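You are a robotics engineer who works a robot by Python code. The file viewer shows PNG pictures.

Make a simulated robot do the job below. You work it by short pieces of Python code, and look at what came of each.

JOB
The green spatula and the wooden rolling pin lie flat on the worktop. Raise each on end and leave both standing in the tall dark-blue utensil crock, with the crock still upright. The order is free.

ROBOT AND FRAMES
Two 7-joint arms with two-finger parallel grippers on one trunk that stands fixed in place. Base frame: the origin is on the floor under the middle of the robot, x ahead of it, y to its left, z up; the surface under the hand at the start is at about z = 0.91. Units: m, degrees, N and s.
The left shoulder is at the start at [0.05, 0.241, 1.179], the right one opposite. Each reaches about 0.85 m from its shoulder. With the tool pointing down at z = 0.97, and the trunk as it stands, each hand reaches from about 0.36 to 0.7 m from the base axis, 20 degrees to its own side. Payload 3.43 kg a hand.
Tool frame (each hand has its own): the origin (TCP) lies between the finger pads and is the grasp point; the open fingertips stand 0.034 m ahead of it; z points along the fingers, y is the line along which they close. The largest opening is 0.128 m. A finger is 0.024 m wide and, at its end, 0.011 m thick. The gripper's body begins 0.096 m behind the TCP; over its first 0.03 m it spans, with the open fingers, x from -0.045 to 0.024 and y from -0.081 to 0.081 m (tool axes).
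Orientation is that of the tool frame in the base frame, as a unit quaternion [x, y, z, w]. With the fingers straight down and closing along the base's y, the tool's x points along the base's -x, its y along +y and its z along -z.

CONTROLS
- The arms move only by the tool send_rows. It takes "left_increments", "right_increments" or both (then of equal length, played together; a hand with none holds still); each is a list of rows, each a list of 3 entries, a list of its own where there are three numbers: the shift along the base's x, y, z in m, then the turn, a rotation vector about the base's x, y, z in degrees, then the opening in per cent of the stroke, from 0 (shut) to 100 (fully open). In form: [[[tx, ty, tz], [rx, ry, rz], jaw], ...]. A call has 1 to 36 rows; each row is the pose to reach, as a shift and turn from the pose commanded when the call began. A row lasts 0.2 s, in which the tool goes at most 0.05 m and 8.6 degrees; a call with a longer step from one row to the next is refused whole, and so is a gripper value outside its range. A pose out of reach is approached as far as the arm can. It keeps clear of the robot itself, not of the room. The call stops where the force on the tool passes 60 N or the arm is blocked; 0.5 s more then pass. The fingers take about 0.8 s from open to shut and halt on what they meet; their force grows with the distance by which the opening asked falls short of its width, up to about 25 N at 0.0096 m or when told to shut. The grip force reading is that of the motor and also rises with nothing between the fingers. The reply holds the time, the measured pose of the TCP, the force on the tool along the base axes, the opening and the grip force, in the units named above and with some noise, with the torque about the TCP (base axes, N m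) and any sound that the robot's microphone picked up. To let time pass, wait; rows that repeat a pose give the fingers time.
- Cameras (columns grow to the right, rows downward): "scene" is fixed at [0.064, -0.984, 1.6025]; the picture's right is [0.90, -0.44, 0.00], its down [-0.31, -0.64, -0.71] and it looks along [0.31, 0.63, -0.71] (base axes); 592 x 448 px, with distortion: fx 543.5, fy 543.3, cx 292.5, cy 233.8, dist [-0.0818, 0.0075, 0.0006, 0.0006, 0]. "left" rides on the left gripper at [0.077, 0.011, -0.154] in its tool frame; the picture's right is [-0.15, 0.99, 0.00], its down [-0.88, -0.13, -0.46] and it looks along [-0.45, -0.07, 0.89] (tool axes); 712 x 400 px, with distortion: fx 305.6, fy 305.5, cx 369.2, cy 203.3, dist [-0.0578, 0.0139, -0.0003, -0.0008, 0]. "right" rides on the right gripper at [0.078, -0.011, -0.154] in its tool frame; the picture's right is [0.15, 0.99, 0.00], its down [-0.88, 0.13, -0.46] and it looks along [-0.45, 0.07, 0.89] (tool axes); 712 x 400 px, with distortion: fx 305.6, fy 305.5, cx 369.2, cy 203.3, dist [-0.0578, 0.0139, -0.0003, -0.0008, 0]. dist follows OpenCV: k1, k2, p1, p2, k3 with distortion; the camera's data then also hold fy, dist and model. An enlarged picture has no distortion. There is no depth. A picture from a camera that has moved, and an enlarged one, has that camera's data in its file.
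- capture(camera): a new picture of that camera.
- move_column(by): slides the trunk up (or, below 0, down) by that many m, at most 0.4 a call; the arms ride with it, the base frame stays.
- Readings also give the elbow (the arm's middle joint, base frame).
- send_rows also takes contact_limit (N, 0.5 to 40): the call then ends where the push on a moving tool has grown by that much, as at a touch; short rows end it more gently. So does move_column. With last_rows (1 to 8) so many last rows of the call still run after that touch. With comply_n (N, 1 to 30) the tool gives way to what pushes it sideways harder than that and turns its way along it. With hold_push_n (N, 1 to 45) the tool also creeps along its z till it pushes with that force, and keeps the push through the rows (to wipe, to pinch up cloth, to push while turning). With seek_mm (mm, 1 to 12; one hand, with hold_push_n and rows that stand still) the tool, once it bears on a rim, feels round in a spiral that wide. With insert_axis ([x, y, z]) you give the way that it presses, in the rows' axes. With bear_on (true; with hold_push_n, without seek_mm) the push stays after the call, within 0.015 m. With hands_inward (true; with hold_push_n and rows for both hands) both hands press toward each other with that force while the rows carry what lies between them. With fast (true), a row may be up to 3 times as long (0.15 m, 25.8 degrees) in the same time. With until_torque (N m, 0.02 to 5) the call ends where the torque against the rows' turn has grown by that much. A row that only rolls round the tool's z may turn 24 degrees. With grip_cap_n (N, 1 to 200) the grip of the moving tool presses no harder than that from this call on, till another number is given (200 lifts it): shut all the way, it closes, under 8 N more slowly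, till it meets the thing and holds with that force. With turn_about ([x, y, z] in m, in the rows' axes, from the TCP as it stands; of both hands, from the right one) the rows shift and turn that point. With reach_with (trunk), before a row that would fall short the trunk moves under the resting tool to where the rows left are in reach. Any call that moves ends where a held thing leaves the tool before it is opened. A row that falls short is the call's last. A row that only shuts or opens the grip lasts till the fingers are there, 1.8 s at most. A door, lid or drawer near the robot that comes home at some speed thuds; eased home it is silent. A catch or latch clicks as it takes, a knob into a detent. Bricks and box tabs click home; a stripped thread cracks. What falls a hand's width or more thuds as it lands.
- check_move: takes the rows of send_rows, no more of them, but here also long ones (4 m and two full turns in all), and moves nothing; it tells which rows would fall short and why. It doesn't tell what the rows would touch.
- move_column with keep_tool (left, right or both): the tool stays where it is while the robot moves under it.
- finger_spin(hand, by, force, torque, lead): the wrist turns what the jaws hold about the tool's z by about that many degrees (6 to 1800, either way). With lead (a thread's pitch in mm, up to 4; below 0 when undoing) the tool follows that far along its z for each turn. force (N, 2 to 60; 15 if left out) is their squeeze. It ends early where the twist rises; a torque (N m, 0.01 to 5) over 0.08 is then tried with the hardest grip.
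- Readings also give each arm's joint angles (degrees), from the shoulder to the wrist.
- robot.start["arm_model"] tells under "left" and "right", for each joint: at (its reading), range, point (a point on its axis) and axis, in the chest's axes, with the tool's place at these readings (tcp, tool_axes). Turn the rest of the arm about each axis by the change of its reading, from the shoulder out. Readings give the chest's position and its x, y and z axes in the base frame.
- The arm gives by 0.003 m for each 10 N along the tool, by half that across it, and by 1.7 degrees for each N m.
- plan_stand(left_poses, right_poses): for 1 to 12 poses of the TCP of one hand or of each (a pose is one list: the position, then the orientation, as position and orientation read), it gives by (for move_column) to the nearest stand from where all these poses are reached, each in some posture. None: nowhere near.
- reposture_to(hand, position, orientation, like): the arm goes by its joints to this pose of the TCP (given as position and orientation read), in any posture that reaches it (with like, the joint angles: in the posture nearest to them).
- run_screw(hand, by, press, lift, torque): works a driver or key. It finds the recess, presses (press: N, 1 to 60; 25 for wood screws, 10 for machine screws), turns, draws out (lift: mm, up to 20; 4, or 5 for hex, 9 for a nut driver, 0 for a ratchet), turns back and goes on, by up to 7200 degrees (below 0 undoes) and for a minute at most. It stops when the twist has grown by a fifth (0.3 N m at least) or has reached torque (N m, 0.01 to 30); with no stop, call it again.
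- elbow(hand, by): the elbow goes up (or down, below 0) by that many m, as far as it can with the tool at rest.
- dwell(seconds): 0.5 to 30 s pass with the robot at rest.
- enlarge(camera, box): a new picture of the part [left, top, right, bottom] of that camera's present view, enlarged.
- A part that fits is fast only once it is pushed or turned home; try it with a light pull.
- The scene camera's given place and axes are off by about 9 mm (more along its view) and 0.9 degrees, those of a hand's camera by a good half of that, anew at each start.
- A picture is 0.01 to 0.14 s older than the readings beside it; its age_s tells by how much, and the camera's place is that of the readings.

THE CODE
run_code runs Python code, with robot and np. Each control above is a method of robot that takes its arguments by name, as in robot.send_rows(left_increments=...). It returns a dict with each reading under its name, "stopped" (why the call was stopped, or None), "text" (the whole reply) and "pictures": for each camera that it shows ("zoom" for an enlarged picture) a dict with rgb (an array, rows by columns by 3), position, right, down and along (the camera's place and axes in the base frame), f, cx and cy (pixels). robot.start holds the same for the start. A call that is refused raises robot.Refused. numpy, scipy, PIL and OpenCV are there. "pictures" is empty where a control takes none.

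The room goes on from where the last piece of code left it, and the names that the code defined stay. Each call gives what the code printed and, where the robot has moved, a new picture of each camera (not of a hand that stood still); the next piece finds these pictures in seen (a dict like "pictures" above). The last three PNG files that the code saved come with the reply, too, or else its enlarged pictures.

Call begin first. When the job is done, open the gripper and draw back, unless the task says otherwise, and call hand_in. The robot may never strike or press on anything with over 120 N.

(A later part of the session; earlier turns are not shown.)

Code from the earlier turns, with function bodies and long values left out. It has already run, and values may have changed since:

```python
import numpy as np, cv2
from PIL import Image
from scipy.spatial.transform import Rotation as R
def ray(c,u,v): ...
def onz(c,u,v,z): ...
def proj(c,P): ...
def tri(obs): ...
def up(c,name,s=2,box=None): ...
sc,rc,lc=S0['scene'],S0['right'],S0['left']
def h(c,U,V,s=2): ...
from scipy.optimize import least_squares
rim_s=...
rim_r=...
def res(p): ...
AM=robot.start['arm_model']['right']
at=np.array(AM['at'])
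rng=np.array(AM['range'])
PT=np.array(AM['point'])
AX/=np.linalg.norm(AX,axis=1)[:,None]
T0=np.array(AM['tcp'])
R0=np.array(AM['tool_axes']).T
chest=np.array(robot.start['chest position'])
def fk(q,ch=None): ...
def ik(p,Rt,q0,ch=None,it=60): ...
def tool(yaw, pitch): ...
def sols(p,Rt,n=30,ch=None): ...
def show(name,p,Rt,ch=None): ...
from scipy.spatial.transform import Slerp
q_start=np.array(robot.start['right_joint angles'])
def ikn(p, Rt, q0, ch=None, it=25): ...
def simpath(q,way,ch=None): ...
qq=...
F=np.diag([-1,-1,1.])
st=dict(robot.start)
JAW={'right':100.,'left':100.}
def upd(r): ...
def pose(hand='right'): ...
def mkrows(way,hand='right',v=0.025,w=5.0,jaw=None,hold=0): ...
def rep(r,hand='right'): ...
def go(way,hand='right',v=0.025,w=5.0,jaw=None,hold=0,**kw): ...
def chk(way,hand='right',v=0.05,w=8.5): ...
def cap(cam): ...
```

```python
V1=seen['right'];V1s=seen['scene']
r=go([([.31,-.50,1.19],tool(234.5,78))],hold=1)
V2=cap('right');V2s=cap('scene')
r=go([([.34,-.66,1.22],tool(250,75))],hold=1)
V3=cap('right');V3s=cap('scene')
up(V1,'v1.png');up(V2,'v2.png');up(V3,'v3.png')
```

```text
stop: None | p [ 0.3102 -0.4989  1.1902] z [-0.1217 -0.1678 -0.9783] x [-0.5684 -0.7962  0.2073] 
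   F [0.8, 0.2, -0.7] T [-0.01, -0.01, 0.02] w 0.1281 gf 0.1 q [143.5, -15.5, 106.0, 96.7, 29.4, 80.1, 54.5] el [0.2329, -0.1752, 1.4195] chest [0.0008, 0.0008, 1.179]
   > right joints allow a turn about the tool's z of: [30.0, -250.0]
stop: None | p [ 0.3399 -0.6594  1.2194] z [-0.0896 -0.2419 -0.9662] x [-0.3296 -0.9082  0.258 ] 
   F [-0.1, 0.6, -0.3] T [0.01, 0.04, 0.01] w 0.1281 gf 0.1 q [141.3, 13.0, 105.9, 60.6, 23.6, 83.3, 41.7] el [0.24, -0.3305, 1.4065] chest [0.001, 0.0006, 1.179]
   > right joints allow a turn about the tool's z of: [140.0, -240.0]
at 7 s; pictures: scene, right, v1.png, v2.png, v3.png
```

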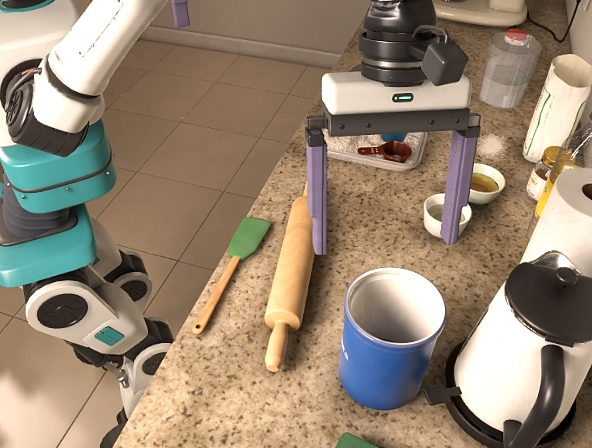

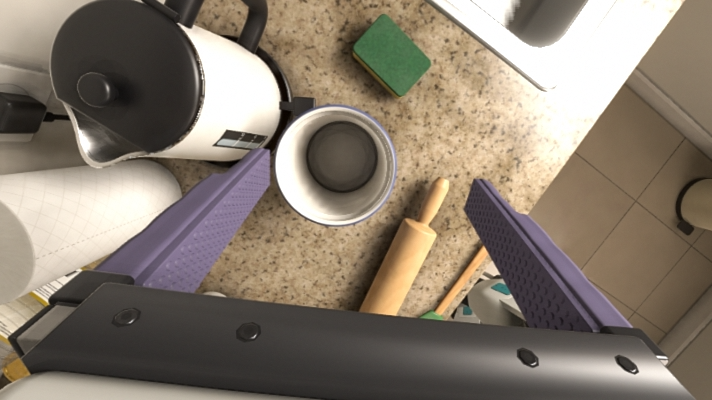

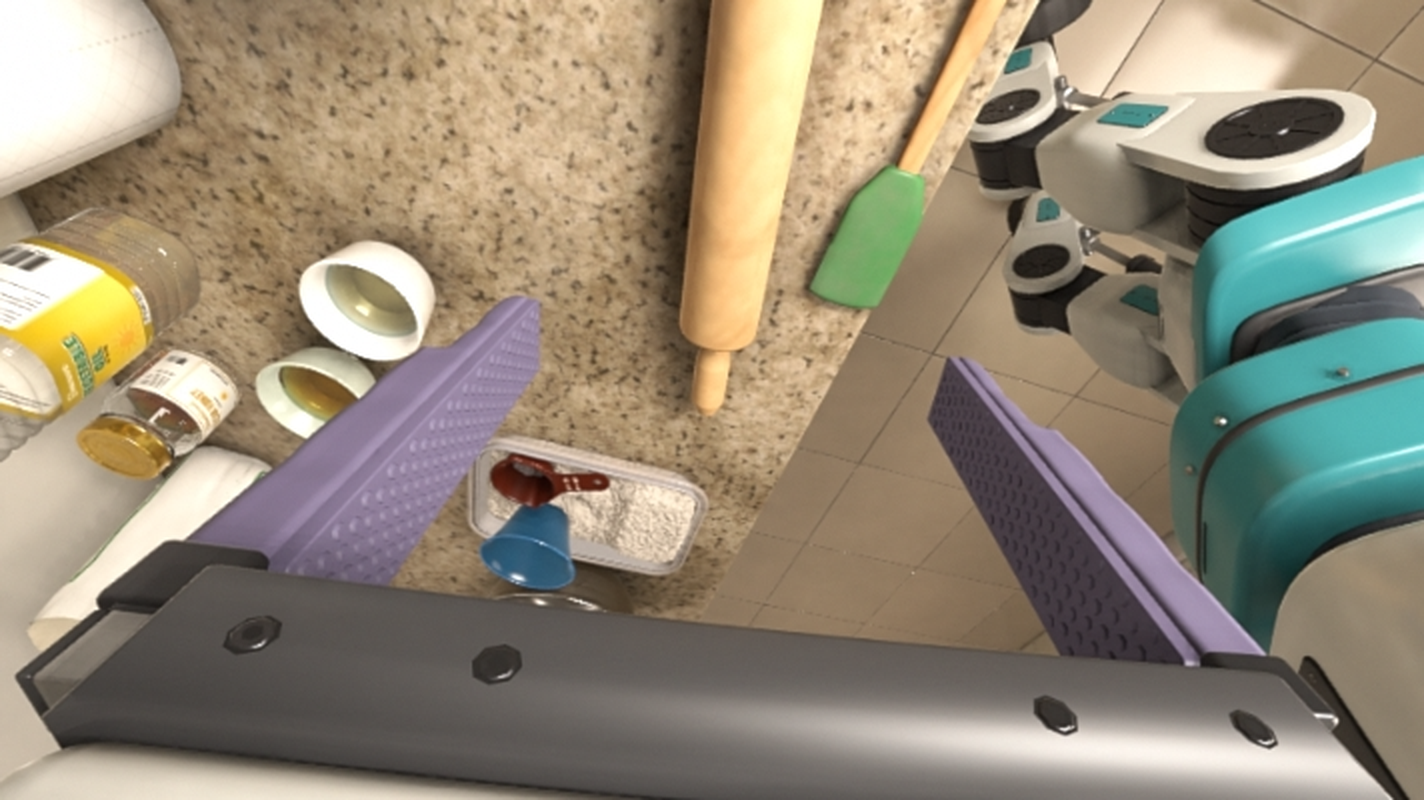

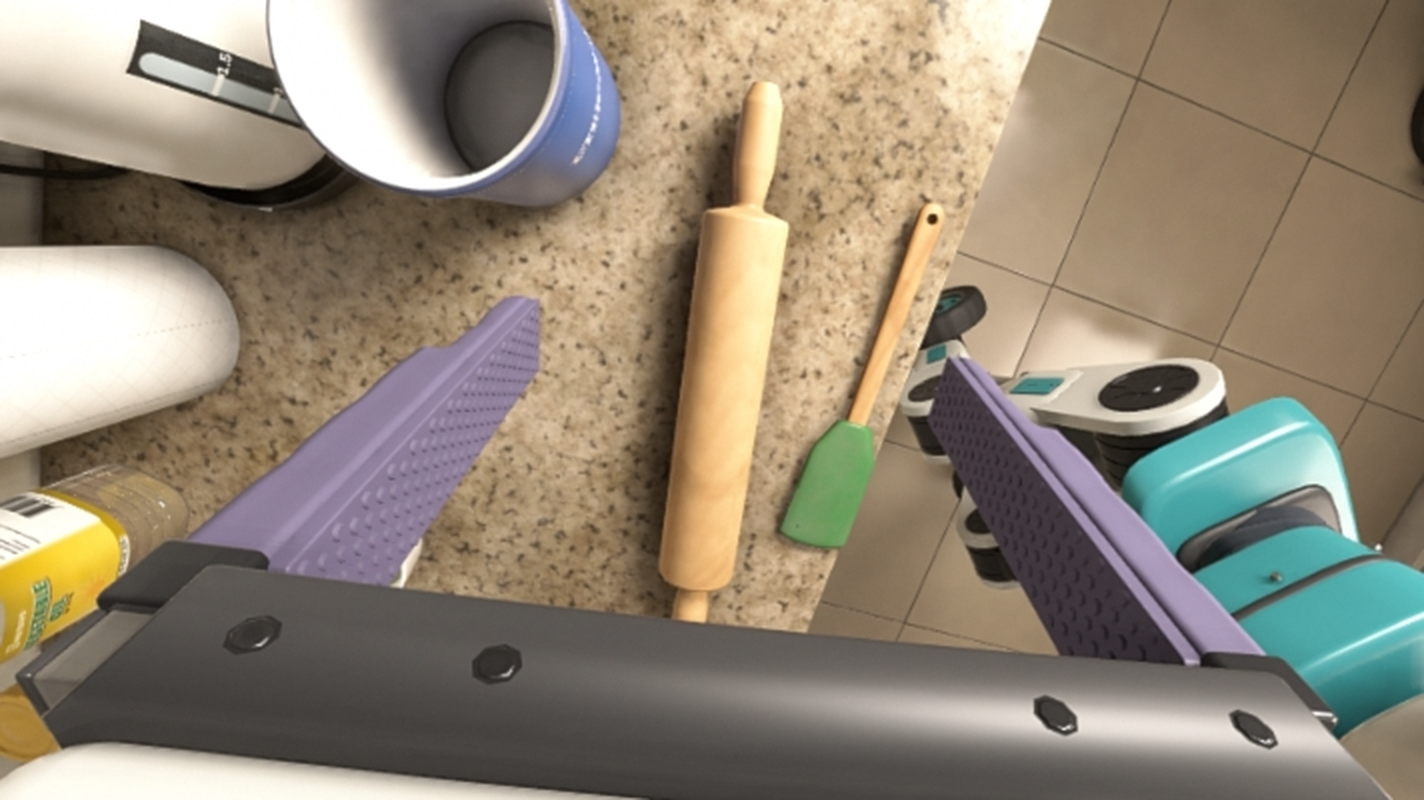

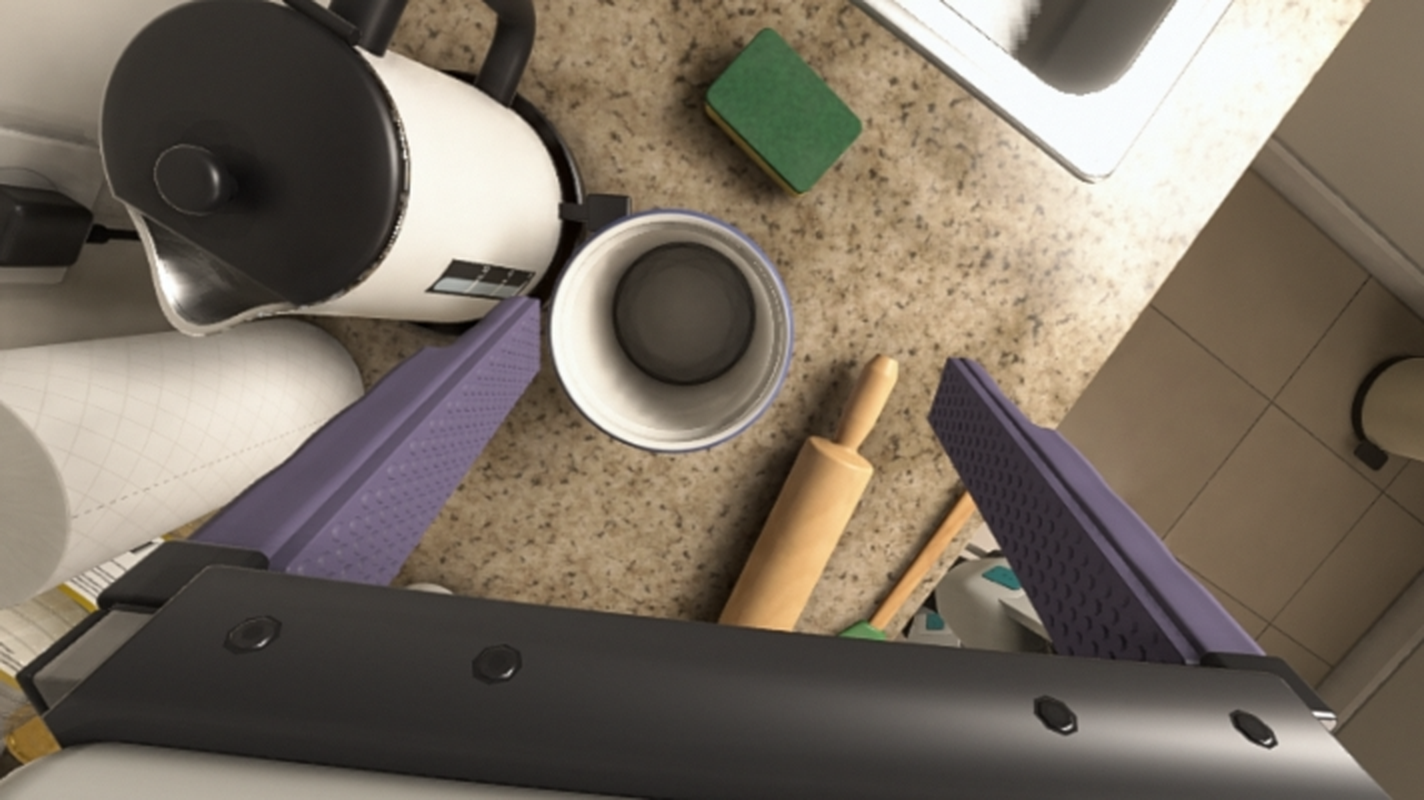

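```python
rim3=[(550,328),(562,275),(600,229),(670,208),(735,228),(780,275),(796,335),(780,390),(735,436),(670,452),(610,432),(565,385)]
rim2=[(266,10),(272,65),(298,120),(340,165),(390,190),(440,197)]
def fitc(sets,p0):
    def res(p):
        out=[]
        for c,pts in sets:
            for U,V in pts:
                q=onz(*h(c,U,V),p[2]); out.append(np.hypot(*(q[:2]-p[:2]))-p[3])
        return out
    f=least_squares(res,p0);return f.x,np.std(f.fun)
print('rim hand',fitc([(V3,rim3),(V2,rim2),(rc,rim_r[:4]+rim_r[8:])],[.36,-.675,1.07,.06]))
print('rim hand+scene',fitc([(V3,rim3),(sc,rim_s)],[.36,-.675,1.07,.06]))
fl3=[(613,313),(635,262),(684,242),(735,262),(755,313),(735,364),(684,385),(634,364)]
fl2=[(445,100),(462,52),(520,20),(450,140),(478,172)]
fl0=[(401,135),(417,90),(415,185),(465,221)]
print('floor',fitc([(V3,fl3),(V2,fl2),(rc,fl0)],[.36,-.675,.92,.05]))
print('spat c1',tri([h(V1,811,289),h(V2,780,530),h(rc,945,206)]))
print('spat c2',tri([h(V1,876,307),h(V2,840,547),h(rc,1004,167)]))
print('junc',tri([h(V1,909,171),h(V2,857,424),h(rc,906,62),h(V3,875,628)]))
print('hole',tri([h(V2,932,218),h(lc,67,114),h(sc,396,654)]),onz(*h(V2,932,218),.92))
print('pin near tip',tri([h(V2,765,85),h(V3,886,360)]))
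print('pin far tip',onz(*h(V1,707,410),.937))
# cylinder fit from silhouette rays
sil=[(V2,[(702,225),(680,400),(660,565),(787,235),(759,400),(734,575)]),(V1,[(712,10),(695,170),(680,320),(822,10),(787,170),(756,330)]),(V3,[(803,447),(722,620),(872,475),(794,628)]),(rc,[(632,62),(760,196),(885,321),(700,5),(820,138),(940,270)])]
def res(p):
    a=np.array([np.cos(p[3]),np.sin(p[3]),0]);n=np.array([-a[1],a[0],0]);P=np.array([.34,-.44,p[1]])+n*p[0];out=[]
    for c,pts in sil:
        for U,V in pts:
            o,d=ray(*h(c,U,V));m=np.cross(a,d);m/=np.linalg.norm(m);out.append(abs((o-P)@m)-p[2])
    return out
f=least_squares(res,[0,.94,.028,.95]);print(f.x,np.degrees(f.x[3]),np.round(f.fun,4))
for nm,o in dict(bn2=h(V2,745,222),bn3=h(V3,840,455),bf2=h(V2,696,572),bf1=h(V1,717,328),bf0=h(rc,915,298)).items(): print(nm,onz(*o,f.x[1]))
```

```text
rim hand (array([ 0.3661, -0.6726,  1.075 ,  0.0625]), np.float64(0.000921428831559439))
rim hand+scene (array([ 0.3644, -0.6697,  1.0602,  0.0635]), np.float64(0.0030437859013401967))
floor (array([ 0.3663, -0.6735,  0.9263,  0.0529]), np.float64(0.0011331414847747798))
spat c1 (array([ 0.3559, -0.3199,  0.9052]), [0.0008, 0.0014, 0.0021])
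spat c2 (array([ 0.3193, -0.2807,  0.901 ]), [0.001, 0.0015, 0.0005])
junc (array([ 0.2648, -0.3795,  0.922 ]), [0.0023, 0.0008, 0.0016, 0.0022])
hole (array([ 0.1533, -0.4889,  0.9163]), [0.0015, 0.0057, 0.0072]) [ 0.1561 -0.4895  0.92  ]
pin near tip (array([ 0.2275, -0.6125,  0.9483]), [0.0013, 0.0013])
pin far tip [ 0.4725 -0.2702  0.937 ]
[-0.0074  0.9407  0.0278  0.947 ] 54.258054340184984 [ 0.001   0.0009  0.0006 -0.0006 -0.0019  0.0004  0.0018  0.0022  0.0022
 -0.001  -0.0027 -0.0023  0.0005 -0.0014  0.0003  0.0006 -0.0031 -0.0013
 -0.0034  0.0023  0.0018  0.0031]
bn2 [ 0.2743 -0.5461  0.9407]
bn3 [ 0.2733 -0.5455  0.9407]
bf2 [ 0.4243 -0.3367  0.9407]
bf1 [ 0.4242 -0.3402  0.9407]
bf0 [ 0.4203 -0.3345  0.9407]
at 7 s; pictures: none, as the robot has not moved
```

```python
sift=cv2.SIFT_create(6000,contrastThreshold=0.01)
def feats(c):
    g=cv2.cvtColor(c['rgb'],cv2.COLOR_RGB2GRAY);g=cv2.resize(g,None,fx=2,fy=2,interpolation=cv2.INTER_CUBIC)
    k,d=sift.detectAndCompute(g,None)
    return (np.array([x.pt for x in k])+.5)/2-.5,d
def norm(c,uv):
    K=np.array([[c['f'],0,c['cx']],[0,c.get('fy',c['f']),c['cy']],[0,0,1.]])
    p=cv2.undistortPoints(uv.reshape(-1,1,2).astype(float),K,np.array(c.get('dist',np.zeros(5)),float))[:,0]
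    return np.c_[p,np.ones(len(p))]
def CR(c): return np.stack([c['right'],c['down'],c['along']],1)
def plane_pts(c,n,z,x=np.zeros(6)):
    M=CR(c);o=c['position']+M@x[:3];d=n@(M@R.from_rotvec(x[3:6]).as_matrix()).T
    return o+d*((z-o[2])/d[:,2])[:,None]
def ortho(c,z=0.912,x0=0.0,y0=-0.95,s=0.001,N=900):
    xs,ys=np.meshgrid(x0+np.arange(N)*s,y0+np.arange(N)*s)
    P=np.c_[xs.ravel(),ys.ravel(),np.full(N*N,z)]
    uv=proj(c,P).astype(np.float32);bad=((P-c['position'])@c['along'])<0.62*np.linalg.norm(P-c['position'],axis=1);uv[bad]=-10
    return cv2.remap(c['rgb'],uv[:,0].reshape(N,N),uv[:,1].reshape(N,N),cv2.INTER_CUBIC)
def pmatch(c1,c2):
    o1,o2=[cv2.cvtColor(ortho(c),cv2.COLOR_RGB2GRAY).astype(np.float32) for c in(c1,c2)]
    m1,m2=o1>0,o2>0
    hp=lambda o:cv2.GaussianBlur(o,(0,0),1.2)-cv2.GaussianBlur(o,(0,0),6)
    a,b=hp(o1),hp(o2);A=[];B=[];W=16;S=18
    for y in range(40,860,20):
        for x in range(40,860,20):
            if not(m1[y-W:y+W+1,x-W:x+W+1].all() and m2[y-W-S:y+W+S+1,x-W-S:x+W+S+1].all()):continue
            if (y*.001-.95)-(x*.001)>-0.63: continue
            t=a[y-W:y+W+1,x-W:x+W+1]
            if t.std()<2 or np.abs(t).max()>5.5*t.std() or t.std()>13: continue
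            c=cv2.matchTemplate(b[y-W-S:y+W+S+1,x-W-S:x+W+S+1],t,cv2.TM_CCOEFF_NORMED)
            _,mx,_,(i,j)=cv2.minMaxLoc(c)
            if mx<0.75 or not(0<i<2*S and 0<j<2*S):continue
            dx=.5*(c[j,i-1]-c[j,i+1])/(c[j,i-1]-2*mx+c[j,i+1]);dy=.5*(c[j-1,i]-c[j+1,i])/(c[j-1,i]-2*mx+c[j+1,i])
            A.append([x*.001,y*.001-.95,.912]);B.append([(x+i-S+dx)*.001,(y+j-S+dy)*.001-.95,.912])
    if not A: return None
    return norm(c1,proj(c1,A)),norm(c2,proj(c2,B))
views=[rc,V1,V2,V3];MM=[]
for i in range(4):
    for j in range(i+1,4):
        m=pmatch(views[i],views[j]);print(i,j,0 if m is None else len(m[0]))
        if m is not None: MM.append((views[i],views[j],*m))
def res(x):
    out=[(plane_pts(a,na,x[6],x)-plane_pts(b,nb,x[6],x))[:,:2].ravel()/0.001 for a,b,na,nb in MM]
    return np.r_[np.concatenate(out),x[:3]/0.003*2,x[3:6]/0.006*2]
x0=np.r_[np.zeros(6),.912];print(np.median(np.abs(res(x0))))
f=least_squares(res,x0,loss='soft_l1',x_scale=0.001);print(f.x,np.degrees(f.x[3:6]),np.median(np.abs(f.fun)))
XC=f.x.copy()
```

```text
0 1 250
0 2 222
0 3 96
1 2 153
1 3 69
2 3 88
2.7850223575413837
[-0.0013  0.0001  0.0062 -0.0043  0.0005  0.0053  0.913 ] [-0.249   0.0267  0.3036] 0.46383724064225085
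at 7 s; pictures: none, as the robot has not moved
```

```python
def cor(c):
    M=CR(c);d=dict(c);d['position']=c['position']+M@XC[:3];M2=M@R.from_rotvec(XC[3:6]).as_matrix()
    d['right'],d['down'],d['along']=M2.T;return d
C0,C1,C2,C3=[cor(c) for c in views]
print('rim hand',fitc([(C3,rim3),(C2,rim2),(C0,rim_r[:4]+rim_r[8:])],[.36,-.675,1.07,.06]))
print('floor',fitc([(C3,fl3),(C2,fl2),(C0,fl0)],[.36,-.675,.92,.05]))
print('spat c1',tri([h(C1,811,289),h(C2,780,530),h(C0,945,206)]))
print('spat c2',tri([h(C1,876,307),h(C2,840,547),h(C0,1004,167)]))
print('junc',tri([h(C1,909,171),h(C2,857,424),h(C0,906,62),h(C3,875,628)]))
print('hole',onz(*h(C2,932,218),.92))
print('pin near tip',tri([h(C2,765,85),h(C3,886,360)]),onz(*h(C2,765,87),.941))
print('pin far tip',onz(*h(C1,707,408),.941))
mp={id(V2):C2,id(V1):C1,id(V3):C3,id(rc):C0}
def res(p):
    a=np.array([np.cos(p[3]),np.sin(p[3]),0]);n=np.array([-a[1],a[0],0]);P=np.array([.34,-.44,p[1]])+n*p[0];out=[]
    for c,pts in sil:
        for U,V in pts:
            o,d=ray(*h(mp[id(c)],U,V));m=np.cross(a,d);m/=np.linalg.norm(m);out.append(abs((o-P)@m)-p[2])
    return out
f=least_squares(res,[0,.94,.028,.95]);print(f.x,np.degrees(f.x[3]),np.round(f.fun,4))
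for nm,o in dict(bn2=h(C2,745,222),bn3=h(C3,840,455),bf2=h(C2,696,572),bf1=h(C1,717,328),bf0=h(C0,915,298)).items(): print(nm,onz(*o,.941))
# calibrate the scene camera against the hand views too
ms=[]
for c in (C0,C1,C2,C3):
    m=pmatch(c,sc)
    if m is not None: ms.append((plane_pts(c,m[0],XC[6]),m[1]));print(len(m[0]))
PW=np.vstack([m[0] for m in ms]);NS=np.vstack([m[1] for m in ms])
def res(x): return np.r_[(plane_pts(sc,NS,XC[6],x)-PW)[:,:2].ravel()/.001,x[:3]/.006*2,x[3:]/.01*2]
g=least_squares(res,np.zeros(6),loss='soft_l1',x_scale=.001);print(g.x,np.median(np.abs(g.fun)));XS=g.x
def cors(c):
    M=CR(c);d=dict(c);d['position']=c['position']+M@XS[:3];M2=M@R.from_rotvec(XS[3:6]).as_matrix()
    d['right'],d['down'],d['along']=M2.T;return d
print('rim hand+scene',fitc([(C3,rim3),(cors(sc),rim_s)],[.36,-.675,1.07,.06]))
Image.fromarray(ortho(C2,.941)[::-1]).save('o.png')
```

```text
rim hand (array([ 0.3676, -0.6704,  1.0717,  0.0619]), np.float64(0.0007630922445270586))
floor (array([ 0.3675, -0.6706,  0.9241,  0.0525]), np.float64(0.0007960076877292651))
spat c1 (array([ 0.3577, -0.3246,  0.9168]), [0.001, 0.0012, 0.0003])
spat c2 (array([ 0.3224, -0.2875,  0.9144]), [0.0023, 0.0008, 0.0017])
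junc (array([ 0.2688, -0.379 ,  0.9236]), [0.0015, 0.0004, 0.0008, 0.0013])
hole [ 0.1601 -0.4865  0.92  ]
pin near tip (array([ 0.2293, -0.609 ,  0.9436]), [0.0012, 0.0012]) [ 0.2281 -0.6087  0.941 ]
pin far tip [ 0.4714 -0.273   0.941 ]
[-0.0088  0.9415  0.0274  0.9441] 54.0945675918886 [-0.0002  0.0001  0.0001  0.0003 -0.0011  0.0009  0.      0.0005  0.0006
  0.0008 -0.001  -0.0006  0.0008 -0.0008 -0.      0.0002 -0.0011  0.0009
 -0.0009  0.0003 -0.0004  0.0007]
bn2 [ 0.2764 -0.5431  0.941 ]
bn3 [ 0.2759 -0.544   0.941 ]
bf2 [ 0.4256 -0.3371  0.941 ]
bf1 [ 0.4262 -0.3378  0.941 ]
bf0 [ 0.4245 -0.3359  0.941 ]
113
85
141
118
[ 0.0012 -0.0059  0.0109  0.002   0.0127  0.0002] 0.487048870906559
rim hand+scene (array([ 0.3661, -0.6709,  1.0753,  0.0605]), np.float64(0.000924093928640533))
at 7 s; pictures: o.png
```

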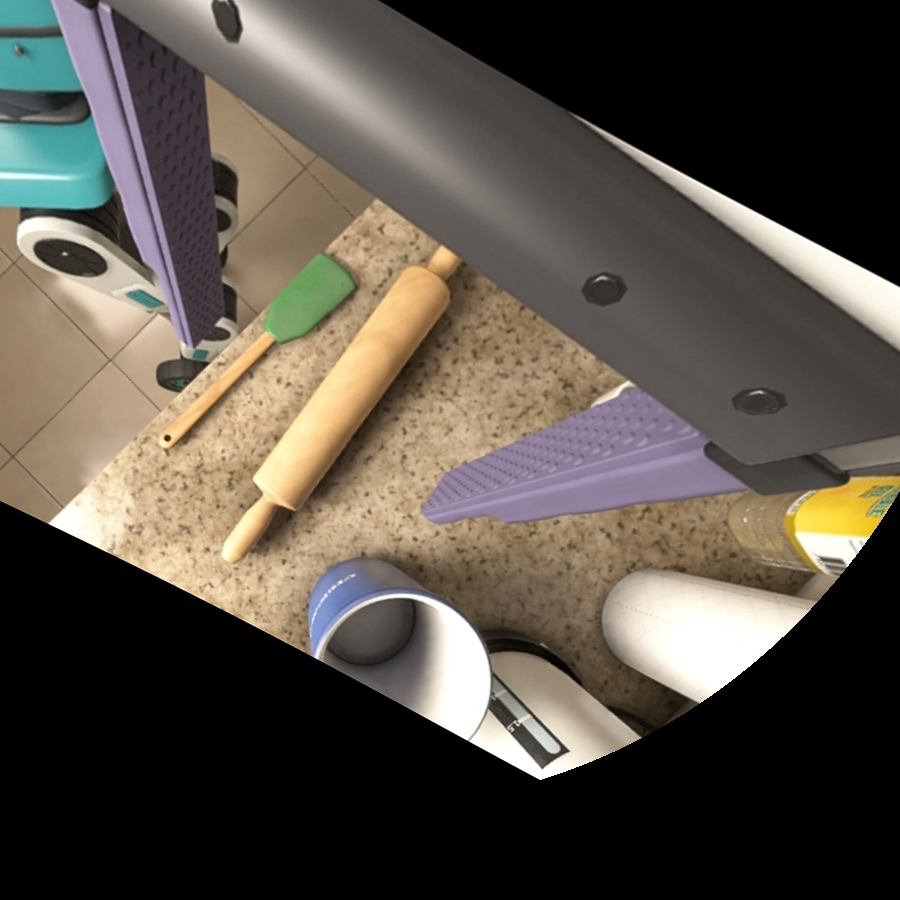

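```python
CK=np.array([0.367,-0.6705]);ZT=0.913
ya=54.1;a=np.array([np.cos(np.radians(ya)),np.sin(np.radians(ya)),0])
PC=np.array([0.350,-0.441,0.941]);G=PC-0.012*a
Rg=tool(ya+180,110);Pg=G-0.013*Rg[:,2];print(Pg)
r=go([([.335,-.48,1.19],tool(ya+180,100)),(Pg-0.075*Rg[:,2],Rg)],jaw=72,hold=1)
c=cor(cap('right'))
def mark(c,pts,name,s=2):
    im=cv2.resize(c['rgb'],None,fx=s,fy=s,interpolation=cv2.INTER_CUBIC).copy()
    for u,v in proj(c,pts): cv2.drawMarker(im,(int((u+.5)*s),int((v+.5)*s)),(255,0,0),cv2.MARKER_CROSS,10,1)
    Image.fromarray(im).save(name)
n=np.array([-a[1],a[0],0])
mark(c,[PC+a*t+n*s for t in(-.05,0,.05,.127) for s in(-.0275,0,.0275)]+[PC+a*.2075],'m.png')
```

```text
[ 0.3404 -0.4543  0.9532]
stop: None | p [ 0.3248 -0.4758  1.0238] z [ 0.1957  0.275  -0.9413] x [-0.5506 -0.7635 -0.3375] 
   F [-0.2, 0.3, -1.0] T [-0.03, 0.0, -0.01] w 0.092 gf 0.0 q [146.1, 8.7, 119.4, 110.1, 48.9, 65.2, 36.8] el [0.2269, -0.3056, 1.4254] chest [0.0008, 0.001, 1.1791]
   > right joints allow a turn about the tool's z of: [150.0, -230.0]
at 11 s; pictures: scene, right, m.png
```

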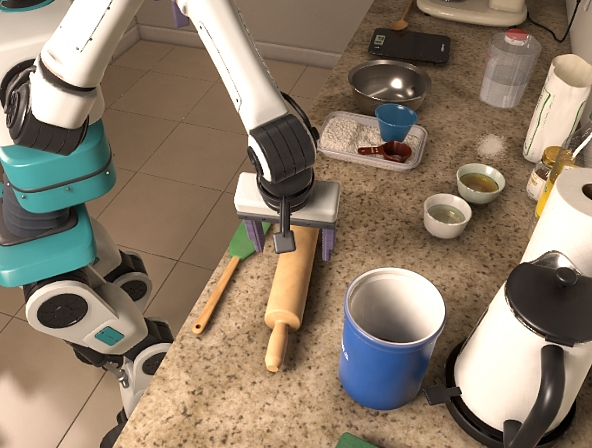

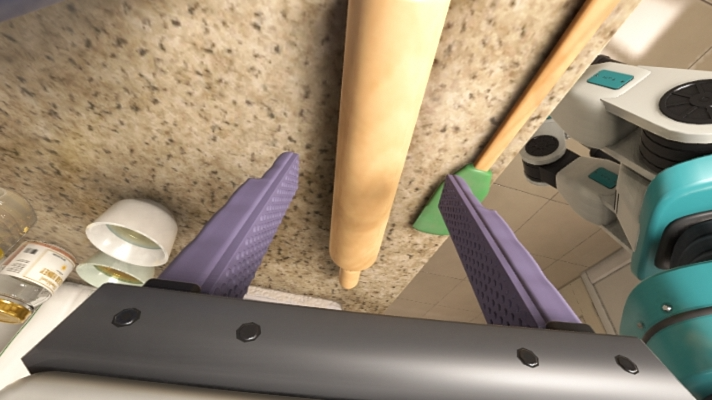

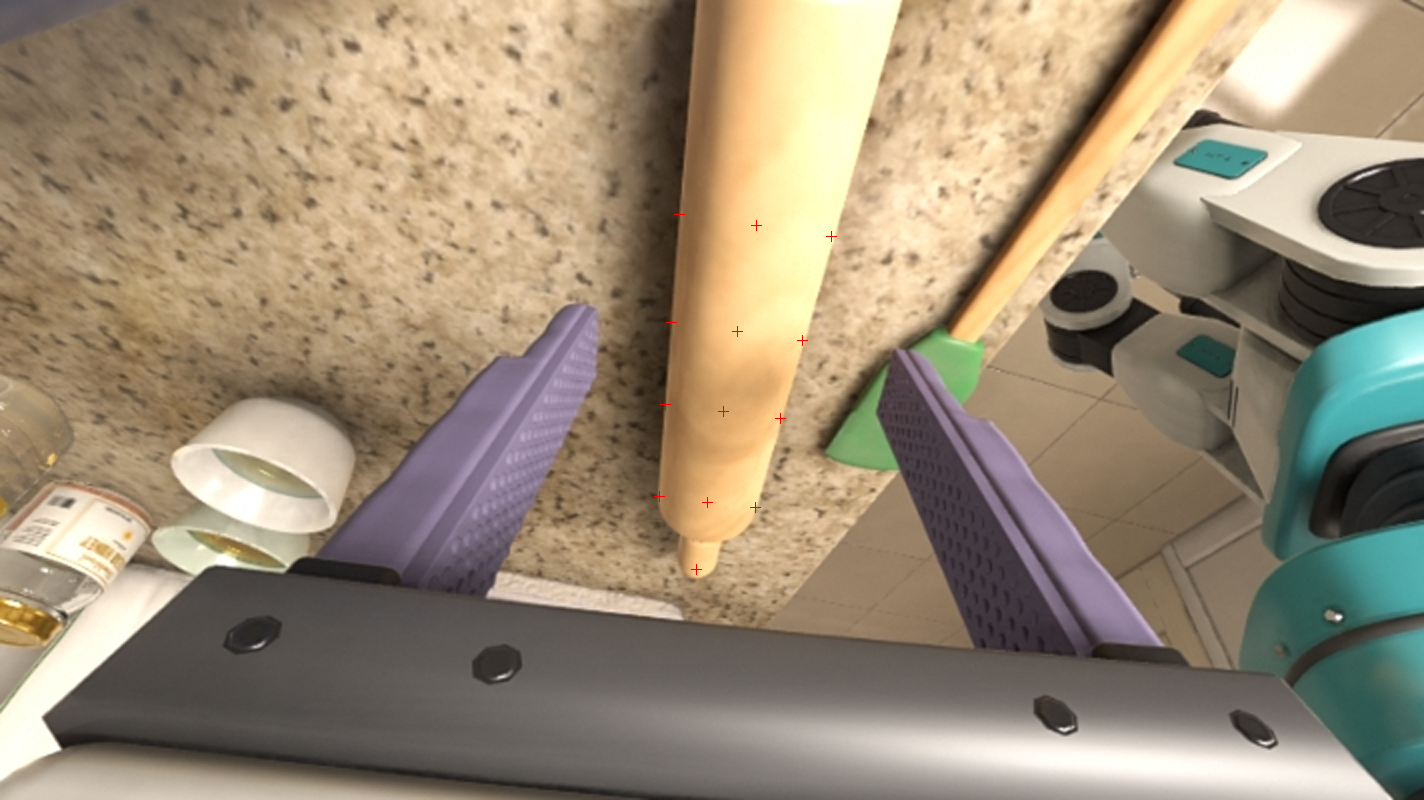

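```python
r=go([(Pg,Rg)],v=0.01,contact_limit=6,hold=1)
if r['stopped'] is None:
    r=go([(None,None)],jaw=52,hold=1)
    r=go([(None,None)],jaw=0,hold=3)
```

```text
stop: None | p [ 0.3407 -0.4538  0.9532] z [ 0.2009  0.2816 -0.9383] x [-0.5502 -0.76   -0.3459] 
   F [-0.6, 0.3, 0.0] T [0.02, 0.03, -0.04] w 0.092 gf 0.0 q [140.3, 13.1, 128.6, 112.9, 56.3, 54.4, 32.6] el [0.2513, -0.3273, 1.3983] chest [0.0009, 0.0008, 1.1788]
   > right joints allow a turn about the tool's z of: [150.0, -250.0]
stop: None | p [ 0.3404 -0.4537  0.9532] z [ 0.2085  0.2793 -0.9373] x [-0.5464 -0.7616 -0.3485] 
   F [0.5, -0.1, -0.4] T [0.01, 0.03, -0.02] w 0.067 gf 0.0 q [140.7, 13.2, 128.6, 113.4, 56.6, 53.8, 32.0] el [0.2489, -0.3269, 1.4013] chest [0.0009, 0.0008, 1.1788]
   > right joints allow a turn about the tool's z of: [150.0, -250.0]
stop: None | p [ 0.3403 -0.4535  0.9532] z [ 0.2019  0.2829 -0.9376] x [-0.5462 -0.7621 -0.3476] 
   F [-2.8, 0.9, 0.6] T [0.03, 0.04, 0.01] w 0.0553 gf 24.8 q [140.4, 13.2, 128.6, 113.0, 56.3, 54.3, 32.4] el [0.2499, -0.3263, 1.4003] chest [0.0007, 0.0009, 1.1788]
   > right joints allow a turn about the tool's z of: [150.0, -250.0]
at 16 s; pictures: scene, right
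```

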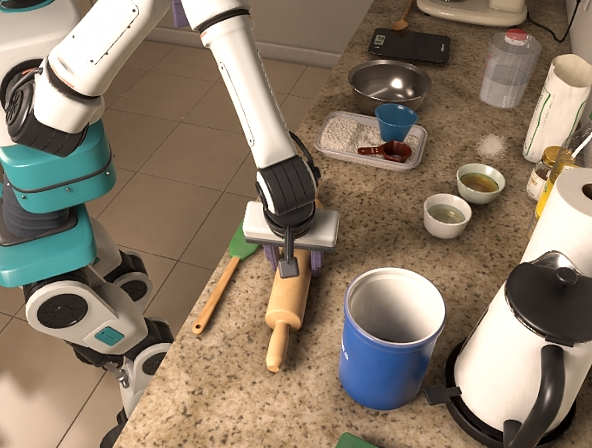

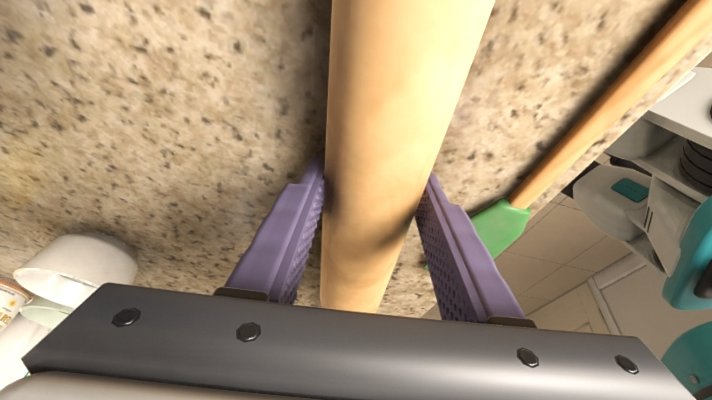

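```python
pg,Rgm=pose()
r=go([(pg+[0,0,0.05],Rg)],v=0.01,hold=4)
# pin in the tool frame
pinC_t=Rgm.T@(PC-pg);pinA_t=Rgm.T@a;print(pinC_t,pinA_t)
def pinpts():
    p,Rm=pose();C=p+Rm@pinC_t;A=Rm@pinA_t
    return [C+A*t for t in(-.2075,-.127,0,.127,.2075)]
mark(cors(cap('scene')),pinpts(),'m.png')
```

```text
stop: None | p [ 0.3392 -0.4554  1.0031] z [ 0.2017  0.277  -0.9395] x [-0.5541 -0.7586 -0.3426] 
   F [0.2, -0.1, -4.9] T [-0.08, 0.09, 0.0] w 0.0553 gf 25.2 q [145.0, 7.8, 124.4, 112.7, 51.9, 60.5, 37.8] el [0.237, -0.2987, 1.4222] chest [0.0012, 0.0005, 1.1788]
   > right joints allow a turn about the tool's z of: [150.0, -240.0]
[-0.0106 -0.0006  0.0169] [-0.9376 -0.005   0.3476]
at 19 s; pictures: scene, right, m.png
```

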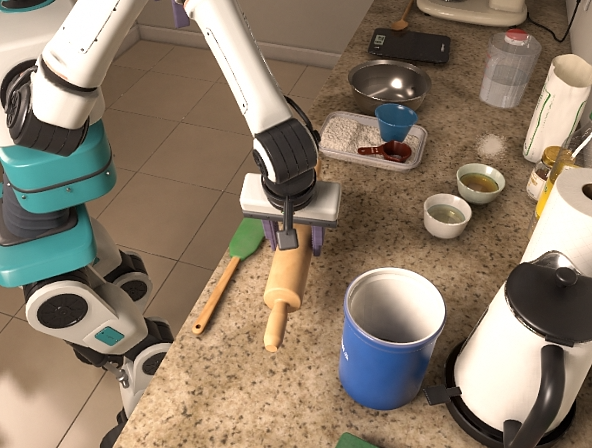

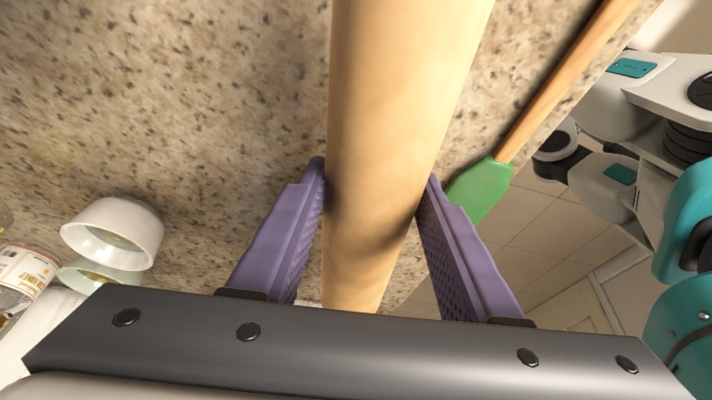

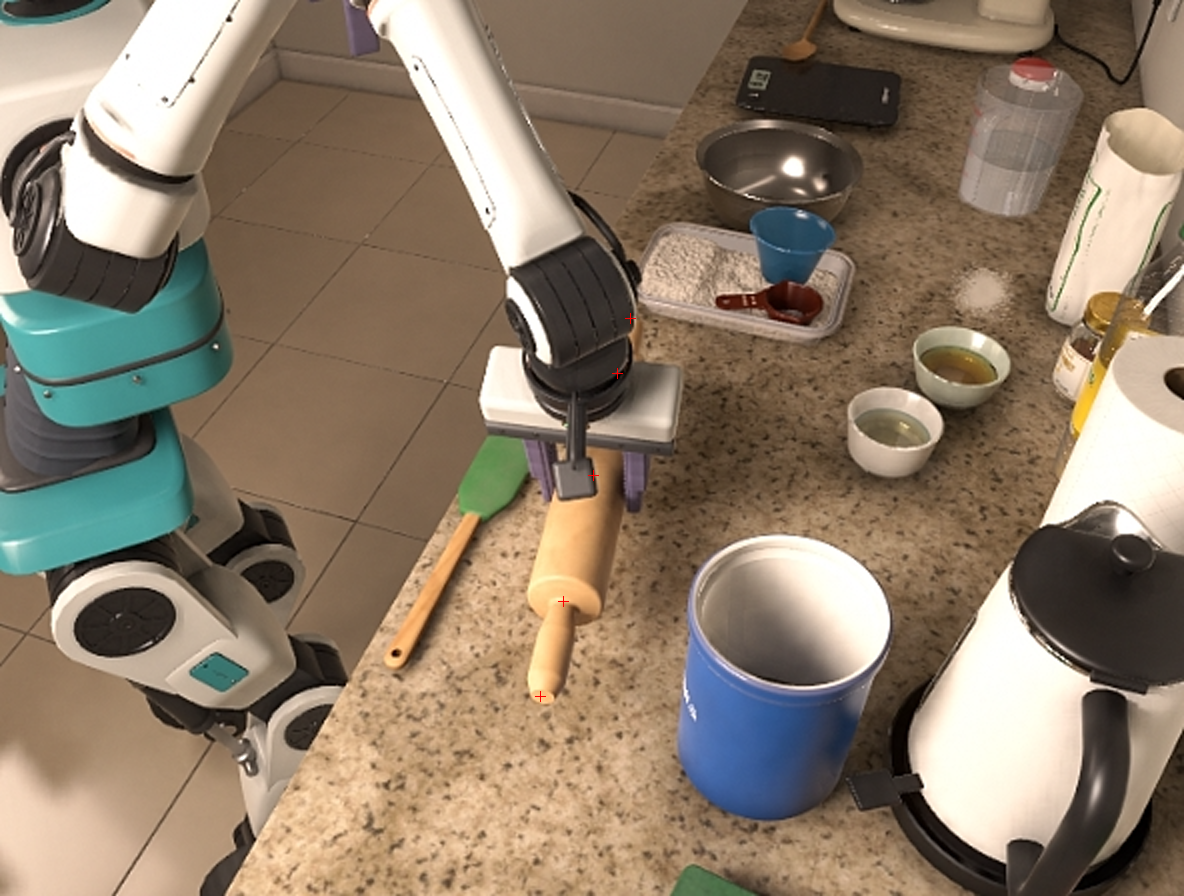

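```python
def R_for_axis(Rnom,A_t,want):
    # smallest change of Rnom that brings the tool-frame axis A_t onto want
    A=Rnom@A_t;A=A/np.linalg.norm(A);want=np.array(want,float)/np.linalg.norm(want);c=np.cross(A,want);s=np.linalg.norm(c)
    return (R.from_rotvec(c/s*np.arctan2(s,A@want)).as_matrix() if s>1e-9 else np.eye(3))@Rnom
Rv=R_for_axis(tool(-100,20),pinA_t,[0,0,-1])
way=[([.34,-.46,1.14],Rg),([.365,-.575,1.34],Rv)]
chk(way+[([.37,-.655,1.34],Rv),([.37,-.655,1.15],Rv)])
r=go(way,v=0.02,w=4,hold=2)
mark(cors(cap('scene')),pinpts(),'m.png');print(pinpts())
```

```text
20 every row is in reach
stop: None | p [ 0.3591 -0.5413  1.281 ] z [-0.1504 -0.6761 -0.7213] x [-0.2618 -0.6763  0.6886] 
   F [0.4, 0.7, -4.8] T [0.03, -0.01, -0.02] w 0.0553 gf 25.2 q [153.1, -18.9, 125.0, 89.6, -4.9, 63.9, 67.4] el [0.1934, -0.1564, 1.4409] chest [0.0013, 0.0006, 1.1787]
   > right hand out of reach, approached as far as the arm can: row 25 (row 25: the arm would meet the robot's body; short by 0.009 m and 4.0 degrees)
   > right joints allow a turn about the tool's z of: [0.0, -250.0]
[array([ 0.3188, -0.6283,  1.4475]), array([ 0.3348, -0.5963,  1.3753]), array([ 0.3599, -0.5458,  1.2615]), array([ 0.385 , -0.4953,  1.1478]), array([ 0.401 , -0.4633,  1.0756])]
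at 25 s; pictures: scene, right, m.png
```

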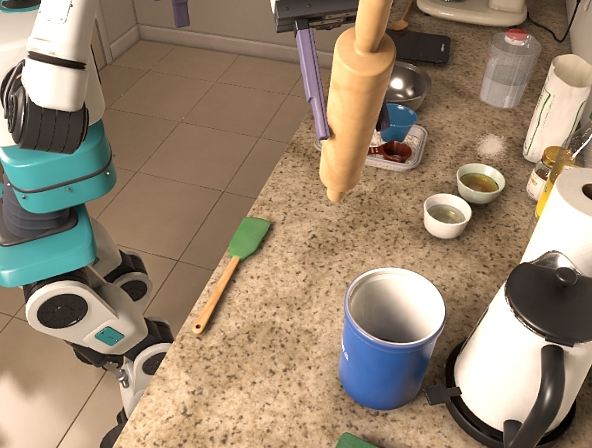

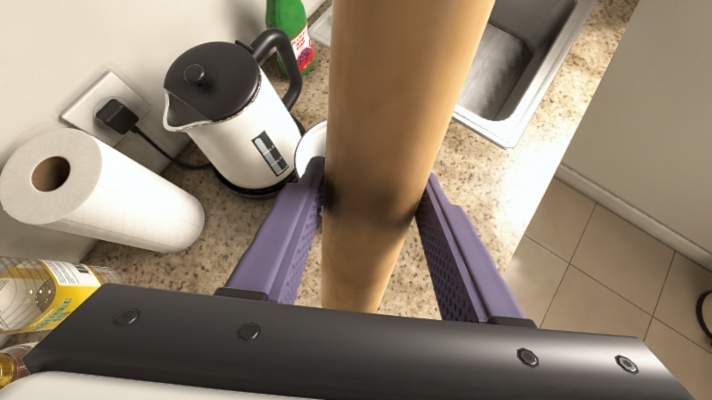

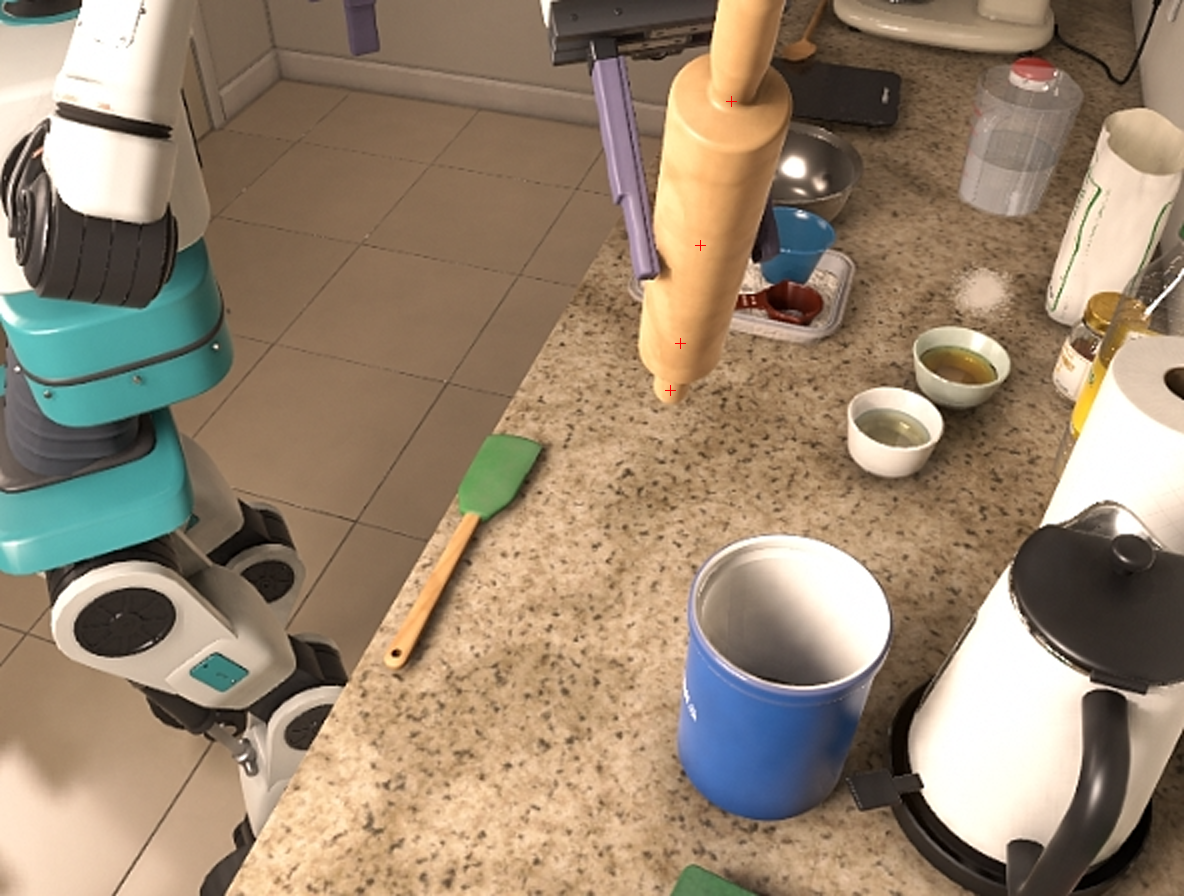

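```python
def tcp_for_tip(tip,Rm): return np.array(tip)-Rm@(pinC_t+pinA_t*.2075)
dl=np.array([np.cos(np.radians(-100)),np.sin(np.radians(-100)),0])
tipxy=CK-0.008*dl[:2]
Pa=tcp_for_tip([*tipxy,1.105],Rv);print(Pa)
p,Rm=pose()
way=[([.365,-.60,1.325],Rm),(Pa,Rv)]
r=chk(way+[(Pa-[0,0,.19],Rv)],v=0.02,w=4)
if 'every row is in reach' in r['text']:
    r=go(way,v=0.015,w=3,hold=2)
    mark(cors(cap('scene')),pinpts(),'m.png');print(pinpts())
```

```text
[ 0.37   -0.6505  1.3283]
21 every row is in reach
stop: None | p [ 0.3706 -0.6504  1.3282] z [-0.1636 -0.9226 -0.3492] x [-0.0578 -0.3444  0.937 ] 
   F [-0.4, -0.5, -4.8] T [0.08, -0.02, 0.01] w 0.0553 gf 24.6 q [140.3, -15.5, 113.4, 87.7, -19.5, 42.3, 69.3] el [0.2498, -0.1767, 1.4091] chest [0.0002, 0.0009, 1.178]
   > right joints allow a turn about the tool's z of: [20.0, -260.0]
[array([ 0.3686, -0.6628,  1.5199]), array([ 0.3688, -0.6627,  1.4394]), array([ 0.369 , -0.6625,  1.3124]), array([ 0.3693, -0.6623,  1.1854]), array([ 0.3695, -0.6622,  1.1049])]
at 28 s; pictures: scene, right, m.png
```

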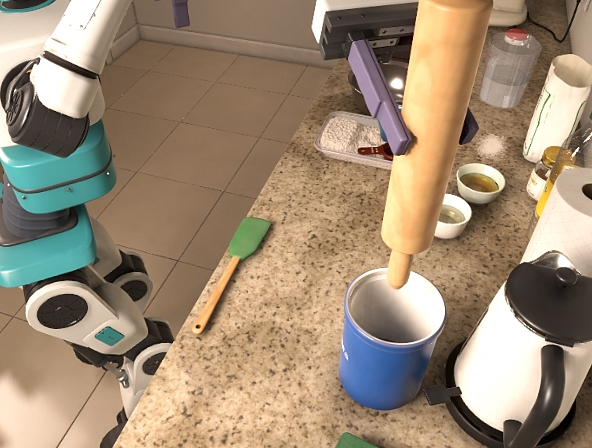

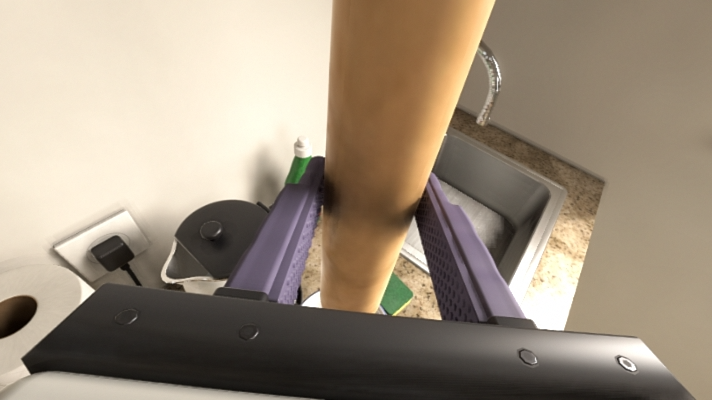

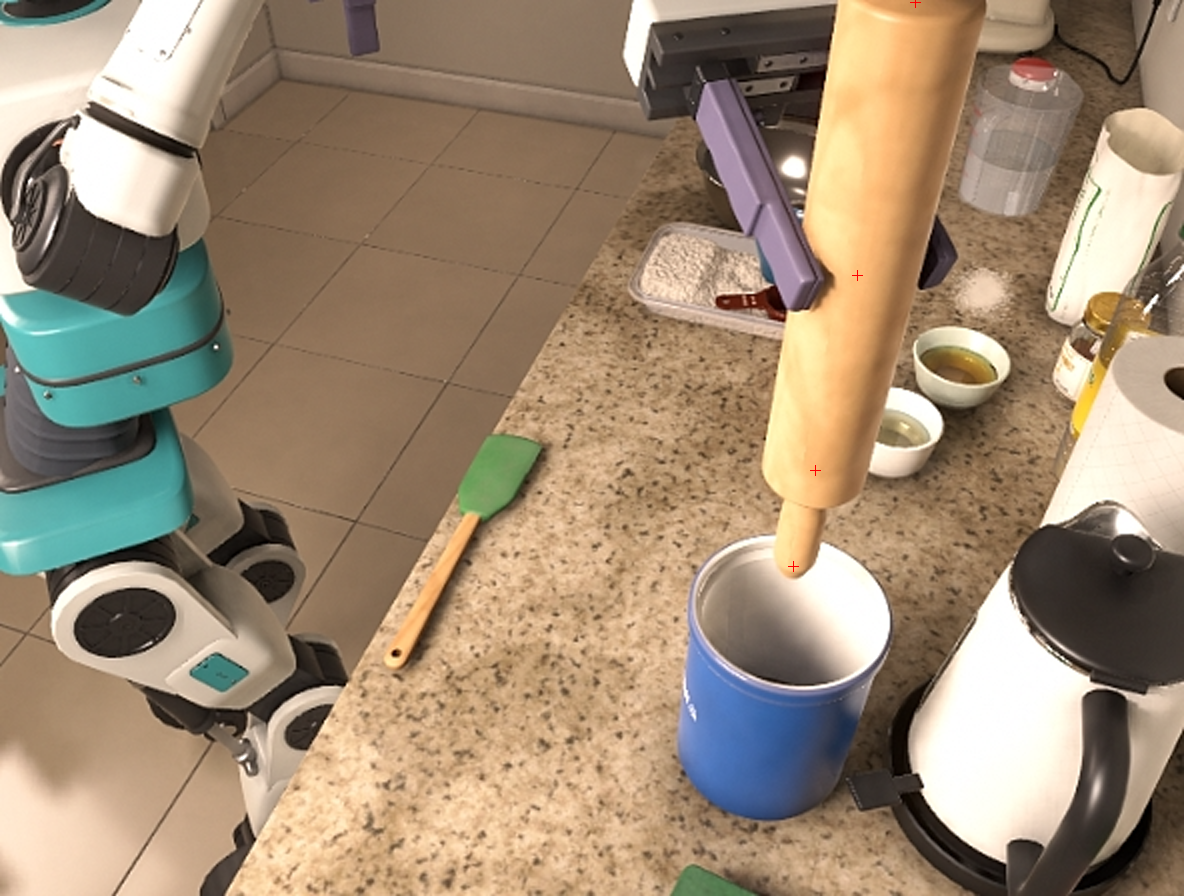

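```python
def Rlean(deg): 
    return R.from_rotvec(np.cross([0,0,1.],dl)*np.radians(deg)).as_matrix()@Rv
def pp(e,z,deg):
    Rm=Rlean(deg);return (tcp_for_tip([*(CK-e*dl[:2]),z],Rm),Rm)
way=[pp(.006,1.0,2),pp(.015,.94,11)]
r=chk(way+[pp(.015,.915,15)],v=0.015,w=3)
if 'every row is in reach' in r['text']:
    r=go(way,v=0.012,w=2,hold=3,contact_limit=3)
    mark(cors(cap('scene')),pinpts(),'m.png');print(pinpts())
```

```text
16 every row is in reach
stop: None | p [ 0.3627 -0.6868  1.1616] z [-0.1424 -0.8446 -0.5161] x [-0.0831 -0.5094  0.8565] 
   F [0.4, -0.7, -5.0] T [0.05, 0.0, 0.01] w 0.0553 gf 24.3 q [132.5, -6.2, 119.4, 96.0, -17.2, 28.4, 77.4] el [0.2851, -0.2227, 1.3805] chest [0.0005, -0.0016, 1.1794]
   > right joints allow a turn about the tool's z of: [150.0, -280.0]
[array([ 0.3549, -0.7338,  1.3477]), array([ 0.3575, -0.7191,  1.2686]), array([ 0.3618, -0.6958,  1.1438]), array([ 0.366 , -0.6725,  1.019 ]), array([ 0.3687, -0.6578,  0.9399])]
at 36 s; pictures: scene, right, m.png
```

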